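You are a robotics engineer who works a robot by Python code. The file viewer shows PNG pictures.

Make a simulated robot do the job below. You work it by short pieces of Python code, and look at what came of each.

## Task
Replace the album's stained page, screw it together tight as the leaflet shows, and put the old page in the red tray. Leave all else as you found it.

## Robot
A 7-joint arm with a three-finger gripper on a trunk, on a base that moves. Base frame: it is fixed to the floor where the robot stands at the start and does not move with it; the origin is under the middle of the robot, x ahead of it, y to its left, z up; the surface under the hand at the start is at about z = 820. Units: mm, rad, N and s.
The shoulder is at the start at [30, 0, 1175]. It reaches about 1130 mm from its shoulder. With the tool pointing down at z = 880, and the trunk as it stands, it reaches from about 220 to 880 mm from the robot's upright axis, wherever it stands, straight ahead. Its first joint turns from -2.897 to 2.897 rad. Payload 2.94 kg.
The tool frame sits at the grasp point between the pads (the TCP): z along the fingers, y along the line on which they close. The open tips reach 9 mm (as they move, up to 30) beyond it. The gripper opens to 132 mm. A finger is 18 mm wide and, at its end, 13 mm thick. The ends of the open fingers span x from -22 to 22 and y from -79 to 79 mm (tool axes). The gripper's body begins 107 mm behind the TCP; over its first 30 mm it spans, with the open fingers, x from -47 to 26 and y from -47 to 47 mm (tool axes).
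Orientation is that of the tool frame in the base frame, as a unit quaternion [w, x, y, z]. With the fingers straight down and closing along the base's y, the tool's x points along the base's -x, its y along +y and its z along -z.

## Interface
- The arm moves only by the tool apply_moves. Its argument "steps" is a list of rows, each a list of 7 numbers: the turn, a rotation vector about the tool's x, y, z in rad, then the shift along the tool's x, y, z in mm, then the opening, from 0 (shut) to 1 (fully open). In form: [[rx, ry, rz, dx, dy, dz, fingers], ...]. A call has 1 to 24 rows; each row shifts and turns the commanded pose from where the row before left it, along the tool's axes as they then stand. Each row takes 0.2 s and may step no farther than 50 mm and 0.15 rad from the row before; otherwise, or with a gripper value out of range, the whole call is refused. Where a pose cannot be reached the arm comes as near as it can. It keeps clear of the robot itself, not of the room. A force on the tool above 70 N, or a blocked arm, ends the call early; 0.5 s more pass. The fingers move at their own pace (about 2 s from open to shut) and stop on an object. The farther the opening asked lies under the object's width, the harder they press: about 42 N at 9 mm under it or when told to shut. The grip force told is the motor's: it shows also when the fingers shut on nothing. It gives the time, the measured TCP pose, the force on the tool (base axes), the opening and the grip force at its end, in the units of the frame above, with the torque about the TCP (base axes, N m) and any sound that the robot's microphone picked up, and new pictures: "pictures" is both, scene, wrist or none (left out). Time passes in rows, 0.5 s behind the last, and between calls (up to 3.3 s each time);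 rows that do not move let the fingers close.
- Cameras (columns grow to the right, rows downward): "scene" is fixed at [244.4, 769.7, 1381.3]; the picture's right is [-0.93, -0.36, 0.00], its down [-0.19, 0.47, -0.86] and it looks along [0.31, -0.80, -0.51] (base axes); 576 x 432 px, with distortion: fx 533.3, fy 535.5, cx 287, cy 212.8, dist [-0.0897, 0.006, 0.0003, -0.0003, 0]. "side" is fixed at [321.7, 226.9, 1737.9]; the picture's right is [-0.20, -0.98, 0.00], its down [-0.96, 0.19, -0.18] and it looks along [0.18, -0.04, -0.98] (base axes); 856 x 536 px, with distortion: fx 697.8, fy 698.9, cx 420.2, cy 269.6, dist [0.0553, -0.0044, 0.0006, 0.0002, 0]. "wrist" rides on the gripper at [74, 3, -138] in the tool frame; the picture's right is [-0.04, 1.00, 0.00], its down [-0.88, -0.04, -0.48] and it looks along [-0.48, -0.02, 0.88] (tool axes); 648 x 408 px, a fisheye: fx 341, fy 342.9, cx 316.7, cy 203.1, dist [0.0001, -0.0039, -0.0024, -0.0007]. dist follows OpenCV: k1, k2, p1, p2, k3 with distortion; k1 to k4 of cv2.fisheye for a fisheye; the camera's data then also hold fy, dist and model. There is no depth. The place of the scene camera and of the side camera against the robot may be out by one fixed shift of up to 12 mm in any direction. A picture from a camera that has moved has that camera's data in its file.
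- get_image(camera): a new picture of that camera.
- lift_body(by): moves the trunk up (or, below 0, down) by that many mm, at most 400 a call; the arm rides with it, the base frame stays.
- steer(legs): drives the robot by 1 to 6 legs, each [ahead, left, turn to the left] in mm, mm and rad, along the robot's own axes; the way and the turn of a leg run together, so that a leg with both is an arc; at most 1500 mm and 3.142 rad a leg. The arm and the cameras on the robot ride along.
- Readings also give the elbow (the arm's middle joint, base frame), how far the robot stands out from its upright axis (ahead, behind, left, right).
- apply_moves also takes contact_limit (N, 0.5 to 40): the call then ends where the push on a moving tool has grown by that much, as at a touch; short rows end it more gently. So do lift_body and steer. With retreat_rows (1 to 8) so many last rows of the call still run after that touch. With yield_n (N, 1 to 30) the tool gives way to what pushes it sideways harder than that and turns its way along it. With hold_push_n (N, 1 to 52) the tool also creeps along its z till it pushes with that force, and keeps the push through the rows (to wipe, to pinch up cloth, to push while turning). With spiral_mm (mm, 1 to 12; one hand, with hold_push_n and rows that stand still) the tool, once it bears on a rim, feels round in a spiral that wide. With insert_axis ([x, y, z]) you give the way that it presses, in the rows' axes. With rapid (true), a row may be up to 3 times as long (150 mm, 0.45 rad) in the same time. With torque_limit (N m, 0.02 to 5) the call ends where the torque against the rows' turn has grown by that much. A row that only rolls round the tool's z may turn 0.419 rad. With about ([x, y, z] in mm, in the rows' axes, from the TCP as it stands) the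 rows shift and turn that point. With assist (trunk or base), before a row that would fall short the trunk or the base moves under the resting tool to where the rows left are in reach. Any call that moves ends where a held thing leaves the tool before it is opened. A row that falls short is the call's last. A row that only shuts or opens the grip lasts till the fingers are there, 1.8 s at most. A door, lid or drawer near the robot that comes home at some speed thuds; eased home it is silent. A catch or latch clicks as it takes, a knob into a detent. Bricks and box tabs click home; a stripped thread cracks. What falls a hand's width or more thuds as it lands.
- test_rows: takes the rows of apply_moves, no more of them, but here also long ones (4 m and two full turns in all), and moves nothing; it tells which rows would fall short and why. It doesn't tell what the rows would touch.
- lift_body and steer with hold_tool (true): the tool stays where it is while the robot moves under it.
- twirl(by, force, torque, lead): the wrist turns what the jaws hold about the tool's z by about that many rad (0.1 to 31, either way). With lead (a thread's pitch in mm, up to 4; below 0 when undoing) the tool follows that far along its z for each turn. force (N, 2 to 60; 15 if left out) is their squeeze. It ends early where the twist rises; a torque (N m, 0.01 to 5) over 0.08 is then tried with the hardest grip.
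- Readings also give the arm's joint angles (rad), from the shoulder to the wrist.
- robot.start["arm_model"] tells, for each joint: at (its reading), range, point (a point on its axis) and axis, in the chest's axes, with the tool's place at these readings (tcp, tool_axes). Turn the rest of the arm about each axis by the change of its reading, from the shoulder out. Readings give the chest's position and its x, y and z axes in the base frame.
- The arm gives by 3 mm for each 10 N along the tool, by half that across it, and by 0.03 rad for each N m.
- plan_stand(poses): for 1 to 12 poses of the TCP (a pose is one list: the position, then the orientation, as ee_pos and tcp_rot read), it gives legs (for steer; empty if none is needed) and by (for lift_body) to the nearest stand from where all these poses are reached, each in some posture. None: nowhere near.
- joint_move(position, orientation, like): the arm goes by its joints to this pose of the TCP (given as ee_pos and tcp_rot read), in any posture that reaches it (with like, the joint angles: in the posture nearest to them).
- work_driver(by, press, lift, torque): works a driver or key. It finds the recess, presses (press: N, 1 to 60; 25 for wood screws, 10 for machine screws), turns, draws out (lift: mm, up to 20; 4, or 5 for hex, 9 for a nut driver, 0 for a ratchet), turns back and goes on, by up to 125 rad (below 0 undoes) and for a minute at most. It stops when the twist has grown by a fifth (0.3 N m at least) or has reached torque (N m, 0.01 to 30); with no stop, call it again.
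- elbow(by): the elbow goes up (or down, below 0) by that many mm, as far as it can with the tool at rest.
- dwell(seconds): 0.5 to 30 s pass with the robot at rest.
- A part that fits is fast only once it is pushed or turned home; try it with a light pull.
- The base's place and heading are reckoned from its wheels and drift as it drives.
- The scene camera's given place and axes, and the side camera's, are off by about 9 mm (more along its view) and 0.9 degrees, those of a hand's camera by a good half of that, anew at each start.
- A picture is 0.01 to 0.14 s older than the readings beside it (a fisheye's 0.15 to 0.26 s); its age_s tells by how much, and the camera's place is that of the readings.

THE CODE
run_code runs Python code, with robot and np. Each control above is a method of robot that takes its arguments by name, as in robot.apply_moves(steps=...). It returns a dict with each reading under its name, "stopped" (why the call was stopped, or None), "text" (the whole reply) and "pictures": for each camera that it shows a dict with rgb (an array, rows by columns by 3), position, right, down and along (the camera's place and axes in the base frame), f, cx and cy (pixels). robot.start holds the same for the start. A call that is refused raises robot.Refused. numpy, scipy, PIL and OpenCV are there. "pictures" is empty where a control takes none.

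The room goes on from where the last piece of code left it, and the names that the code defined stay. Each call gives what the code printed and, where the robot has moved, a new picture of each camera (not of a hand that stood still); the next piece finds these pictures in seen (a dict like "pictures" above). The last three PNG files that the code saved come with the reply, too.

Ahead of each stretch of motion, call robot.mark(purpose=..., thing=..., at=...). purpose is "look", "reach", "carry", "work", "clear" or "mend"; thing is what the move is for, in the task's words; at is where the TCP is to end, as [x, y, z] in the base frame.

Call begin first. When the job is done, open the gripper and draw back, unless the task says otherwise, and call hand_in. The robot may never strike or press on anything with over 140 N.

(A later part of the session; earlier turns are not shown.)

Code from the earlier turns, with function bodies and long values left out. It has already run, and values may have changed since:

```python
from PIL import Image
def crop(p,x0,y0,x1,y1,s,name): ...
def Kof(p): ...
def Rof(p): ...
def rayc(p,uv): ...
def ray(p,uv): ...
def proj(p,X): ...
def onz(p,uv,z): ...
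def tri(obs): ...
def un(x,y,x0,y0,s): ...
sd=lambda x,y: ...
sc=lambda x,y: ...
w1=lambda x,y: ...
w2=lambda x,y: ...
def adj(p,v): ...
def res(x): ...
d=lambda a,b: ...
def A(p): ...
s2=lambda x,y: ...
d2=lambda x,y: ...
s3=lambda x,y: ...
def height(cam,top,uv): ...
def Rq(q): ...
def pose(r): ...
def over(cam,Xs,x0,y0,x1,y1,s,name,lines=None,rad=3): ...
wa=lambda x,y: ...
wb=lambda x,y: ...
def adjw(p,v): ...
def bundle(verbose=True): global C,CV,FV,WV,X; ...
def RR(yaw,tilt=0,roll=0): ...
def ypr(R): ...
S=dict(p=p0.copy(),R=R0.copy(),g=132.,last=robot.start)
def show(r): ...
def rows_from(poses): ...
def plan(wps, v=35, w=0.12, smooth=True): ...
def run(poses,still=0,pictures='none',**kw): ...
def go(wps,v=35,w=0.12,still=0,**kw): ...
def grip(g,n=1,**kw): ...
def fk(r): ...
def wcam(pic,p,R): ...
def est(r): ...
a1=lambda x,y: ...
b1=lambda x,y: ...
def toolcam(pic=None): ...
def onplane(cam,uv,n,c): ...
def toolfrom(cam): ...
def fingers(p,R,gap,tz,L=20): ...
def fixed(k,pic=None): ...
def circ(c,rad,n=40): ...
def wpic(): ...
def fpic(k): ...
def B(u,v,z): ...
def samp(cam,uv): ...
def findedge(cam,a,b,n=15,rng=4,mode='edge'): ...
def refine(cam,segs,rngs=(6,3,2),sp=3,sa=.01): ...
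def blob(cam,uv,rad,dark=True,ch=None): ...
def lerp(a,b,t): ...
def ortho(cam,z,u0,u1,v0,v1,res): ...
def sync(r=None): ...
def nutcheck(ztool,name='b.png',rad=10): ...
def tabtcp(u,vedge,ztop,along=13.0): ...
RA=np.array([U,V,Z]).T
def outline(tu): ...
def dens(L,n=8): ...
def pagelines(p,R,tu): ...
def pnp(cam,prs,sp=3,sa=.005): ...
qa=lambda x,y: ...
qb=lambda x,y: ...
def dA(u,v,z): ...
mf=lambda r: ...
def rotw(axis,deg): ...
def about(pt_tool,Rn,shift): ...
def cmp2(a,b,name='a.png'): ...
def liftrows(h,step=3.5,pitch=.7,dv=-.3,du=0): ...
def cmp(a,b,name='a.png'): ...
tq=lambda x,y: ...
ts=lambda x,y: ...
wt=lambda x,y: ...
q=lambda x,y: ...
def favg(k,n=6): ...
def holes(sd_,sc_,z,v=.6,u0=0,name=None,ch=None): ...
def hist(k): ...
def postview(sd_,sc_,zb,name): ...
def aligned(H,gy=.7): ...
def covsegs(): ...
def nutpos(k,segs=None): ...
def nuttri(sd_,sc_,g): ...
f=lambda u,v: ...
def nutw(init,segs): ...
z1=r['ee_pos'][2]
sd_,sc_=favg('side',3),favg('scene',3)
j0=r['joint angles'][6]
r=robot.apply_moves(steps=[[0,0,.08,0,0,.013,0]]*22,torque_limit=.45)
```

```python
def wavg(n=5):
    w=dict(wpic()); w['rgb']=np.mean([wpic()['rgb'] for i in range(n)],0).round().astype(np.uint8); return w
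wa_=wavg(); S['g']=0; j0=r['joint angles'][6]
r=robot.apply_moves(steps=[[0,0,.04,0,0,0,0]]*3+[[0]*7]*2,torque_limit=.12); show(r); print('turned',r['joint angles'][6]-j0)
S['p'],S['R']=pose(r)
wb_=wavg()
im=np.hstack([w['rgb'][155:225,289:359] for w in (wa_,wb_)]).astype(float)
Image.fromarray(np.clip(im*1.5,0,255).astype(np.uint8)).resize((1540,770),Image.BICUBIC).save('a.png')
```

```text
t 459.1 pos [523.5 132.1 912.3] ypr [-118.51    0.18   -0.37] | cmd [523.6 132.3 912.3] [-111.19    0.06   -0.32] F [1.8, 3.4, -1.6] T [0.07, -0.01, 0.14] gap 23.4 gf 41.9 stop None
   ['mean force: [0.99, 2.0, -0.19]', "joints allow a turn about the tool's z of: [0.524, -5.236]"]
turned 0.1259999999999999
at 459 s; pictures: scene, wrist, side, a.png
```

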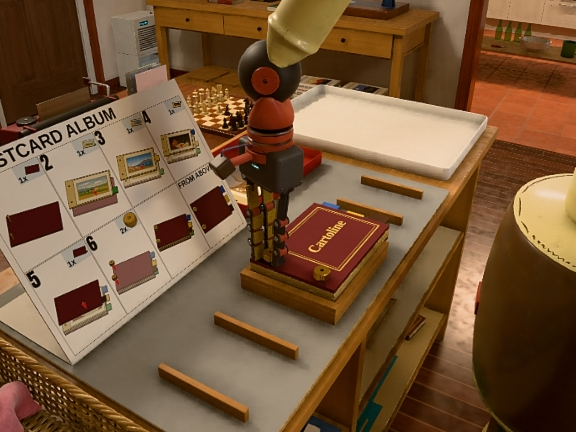

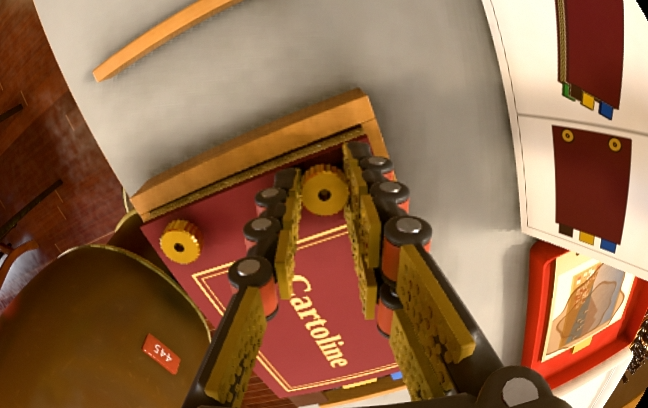

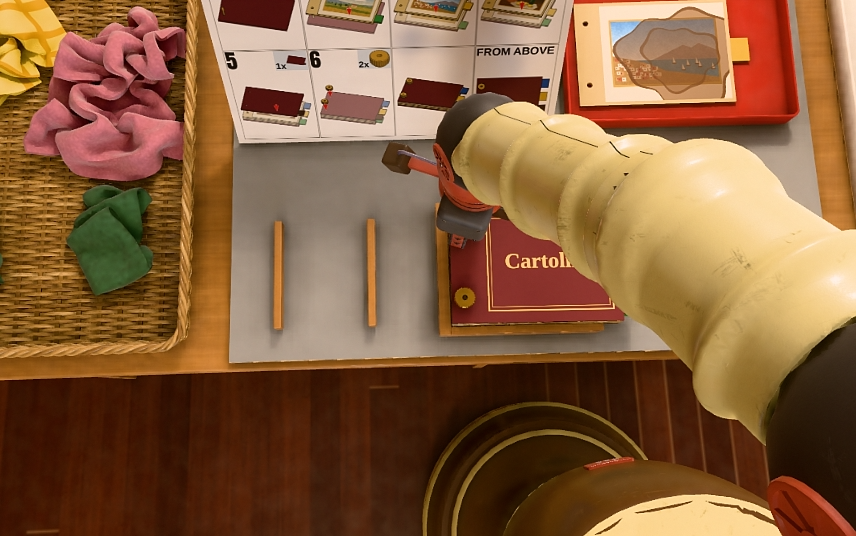

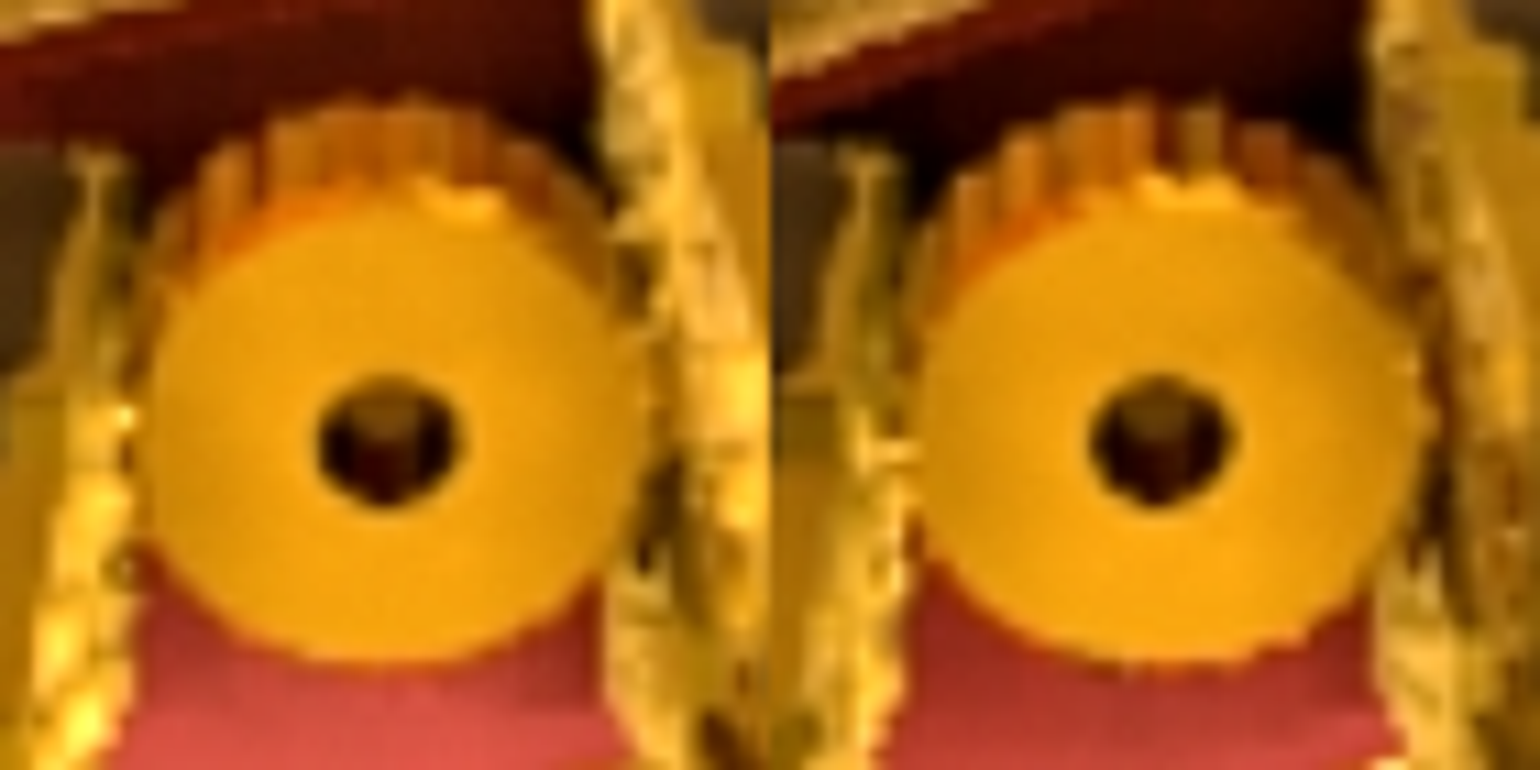

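```python
j0=r['joint angles'][6]
r=robot.apply_moves(steps=[[0,0,.05,0,0,0,0]]*8,torque_limit=.28); show(r); print('turned',r['joint angles'][6]-j0)
S['p'],S['R']=pose(r)
wc_=wavg()
im=np.hstack([w['rgb'][155:225,289:359] for w in (wb_,wc_)]).astype(float)
Image.fromarray(np.clip(im*1.5,0,255).astype(np.uint8)).resize((1540,770),Image.BICUBIC).save('a.png')
```

```text
t 462.7 pos [523.1 130.4 911.7] ypr [-139.65    0.54   -0.2 ] | cmd [523.5 132.1 912.3] [-118.51    0.18   -0.37] F [0.4, 0.3, 0.3] T [-0.02, -0.07, -0.07] gap 23.4 gf 41.7 stop stopped in row 8: the torque grew by the amount asked; the commanded pose is now the measured one
   ["joints allow a turn about the tool's z of: [0.175, -5.585]", 'stopped in row 8: the torque grew by the amount asked; the commanded pose is now the measured one']
turned 0.3679999999999999
at 463 s; pictures: scene, wrist, side, a.png
```

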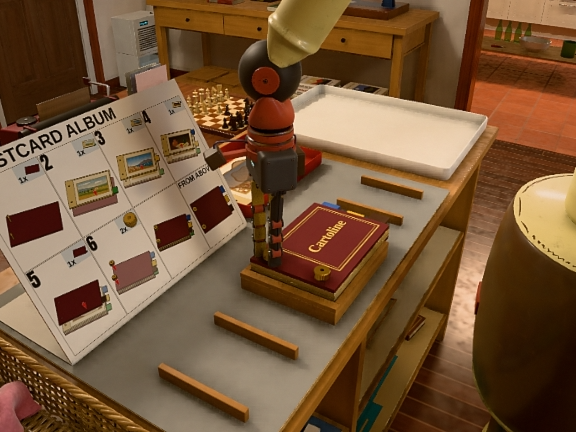

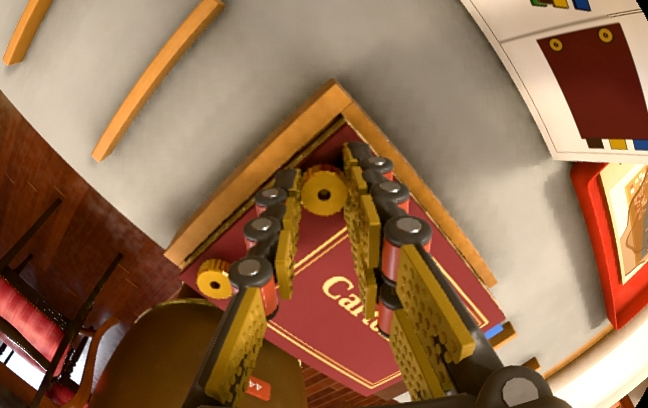

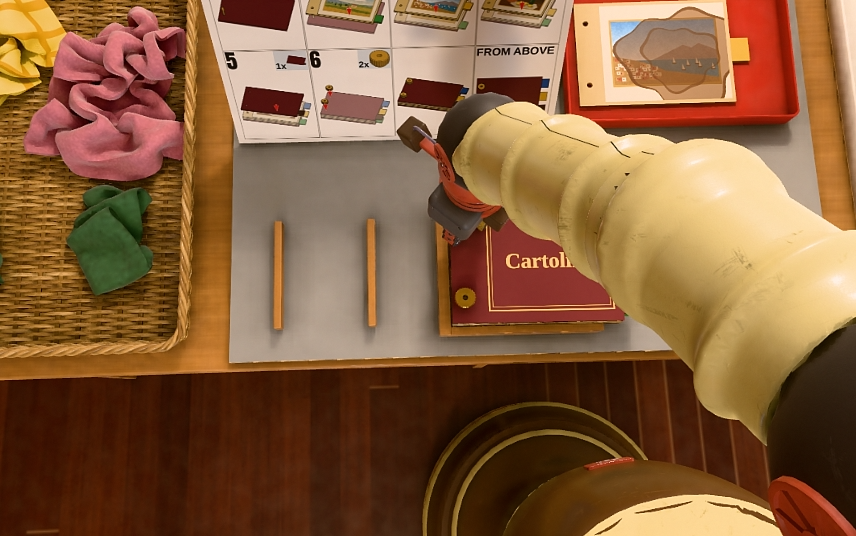

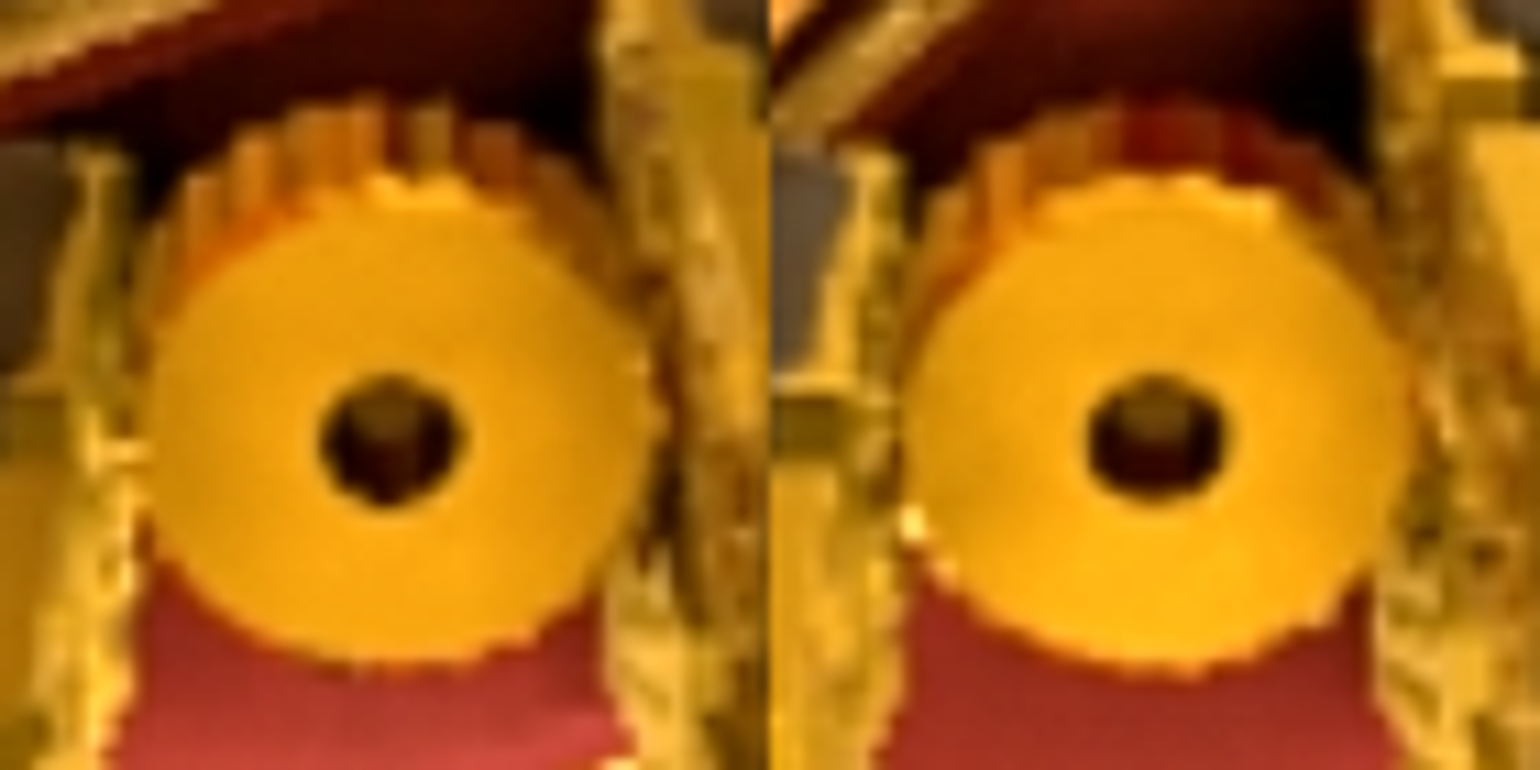

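```python
end=[470,0,1050]
robot.mark(purpose='clear', thing='far album nut', at=end)
p0=S['p'].copy()
wps=[(p0+[0,0,28],None,42,18),(end,RR(-100),132,35)]
t=robot.test_rows(steps=rows_from(plan(wps))); print(t['text'][:400])
r=grip(42)
r=go(wps)
sd_,sc_=favg('side'),favg('scene')
nuttri(sd_,sc_,B(45,0,893.7)); nuttri(sd_,sc_,B(-45,0,893.7))
```

```text
every row is in reach
t 463.6 pos [521.9 130.3 912.3] ypr [-139.04    0.39   -0.27] | cmd [523.1 130.4 911.7] [-139.65    0.54   -0.2 ] F [-0.3, 0.8, -0.1] T [0.0, 0.01, 0.0] gap 42.1 gf 0.0 stop None
   ['mean force: [-0.13, -0.38, -0.24]', "joints allow a turn about the tool's z of: [0.175, -5.585]"]
t 466.0 pos [ 472.4    1.2 1052.4] ypr [-99.66  -0.26   0.22] | cmd [ 470.    0. 1050.] [-100.    0.   -0.] F [0.4, -0.2, 0.1] T [-0.02, 0.02, -0.02] gap 131.9 gf 0.0 stop None
   ["joints allow a turn about the tool's z of: [1.222, -4.712]"]
nut [ 46.16  -1.84 893.4 ] [array([-0. , -0.1]), array([0., 0.])]
nut [-44.19  -1.02 893.49] [array([-0., -0.]), array([0., 0.])]
at 466 s; pictures: scene, wrist, side
```

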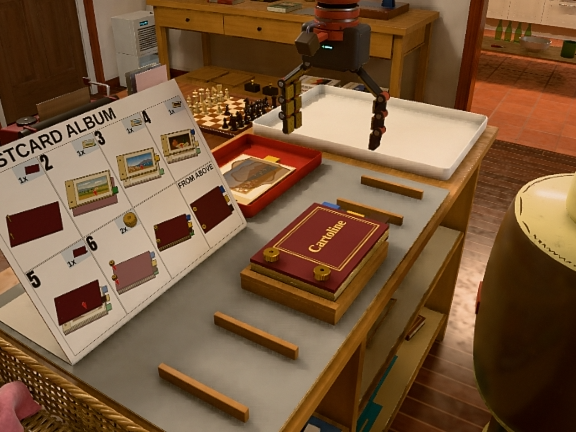

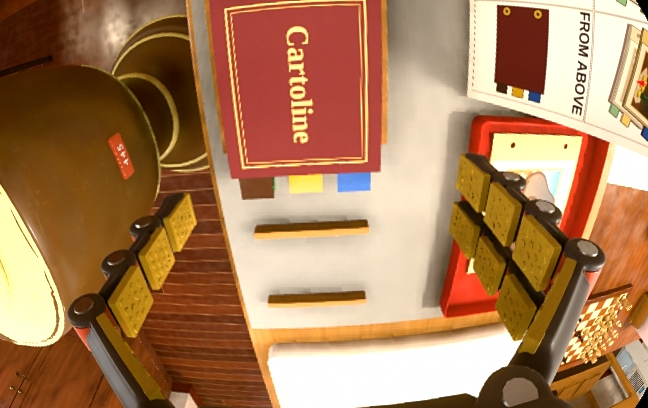

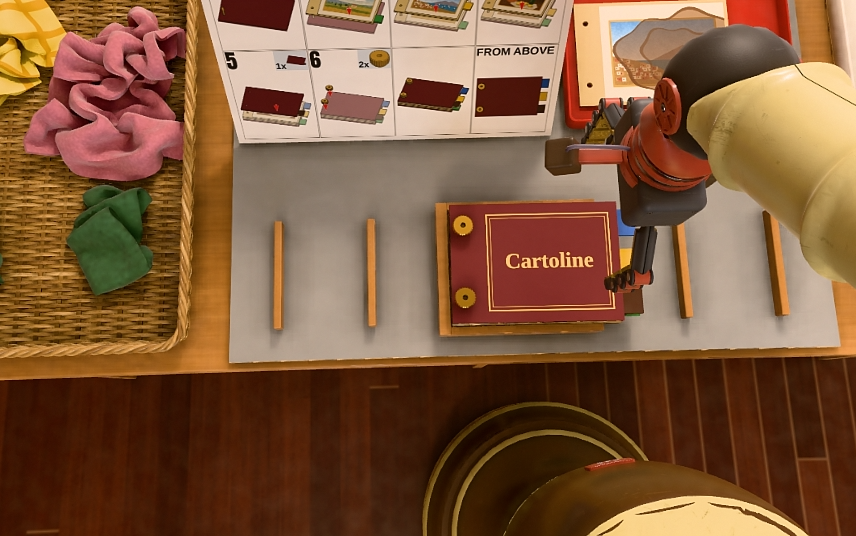

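```python
from PIL import Image
st=robot.start['pictures']; print(st.keys())
for k in ('side','scene'):
    if k in st:
        a=np.asarray(st[k]['rgb']).astype(np.uint8); b=np.asarray(seen[k]['rgb']).astype(np.uint8)
        Image.fromarray(np.vstack([a,b]) if k=='side' else np.hstack([a,b])).save(f'final_{k}.png')
```

```text
dict_keys(['scene', 'wrist', 'side'])
at 466 s; pictures: final_side.png, final_scene.png
```

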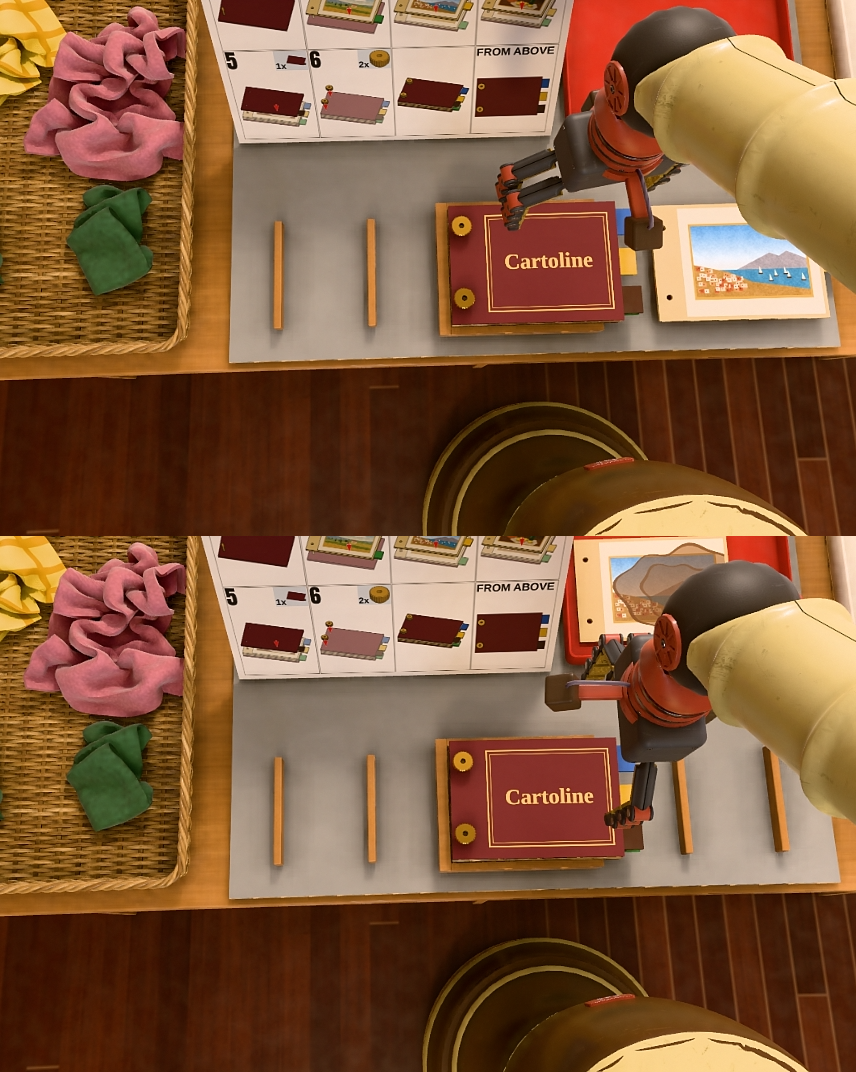

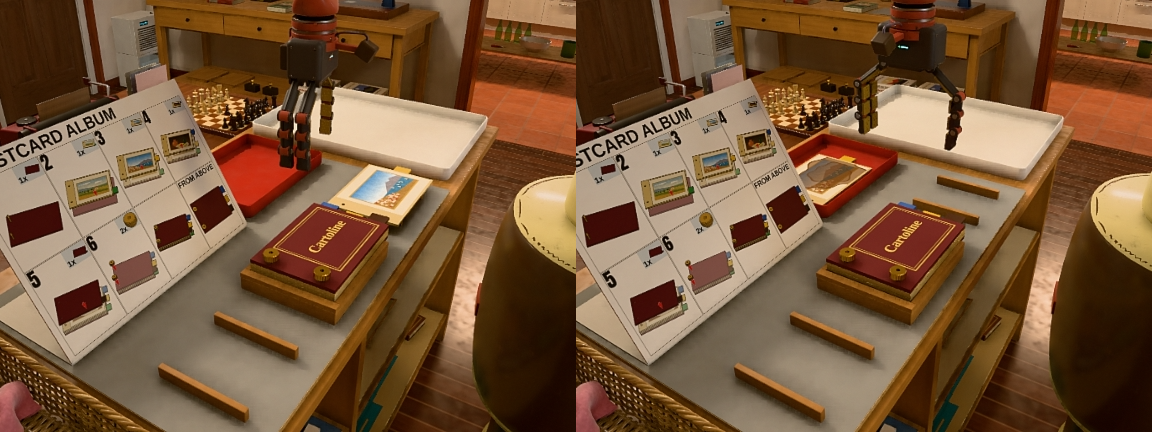

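Request:
hand_in()

```text
Handed in.
```

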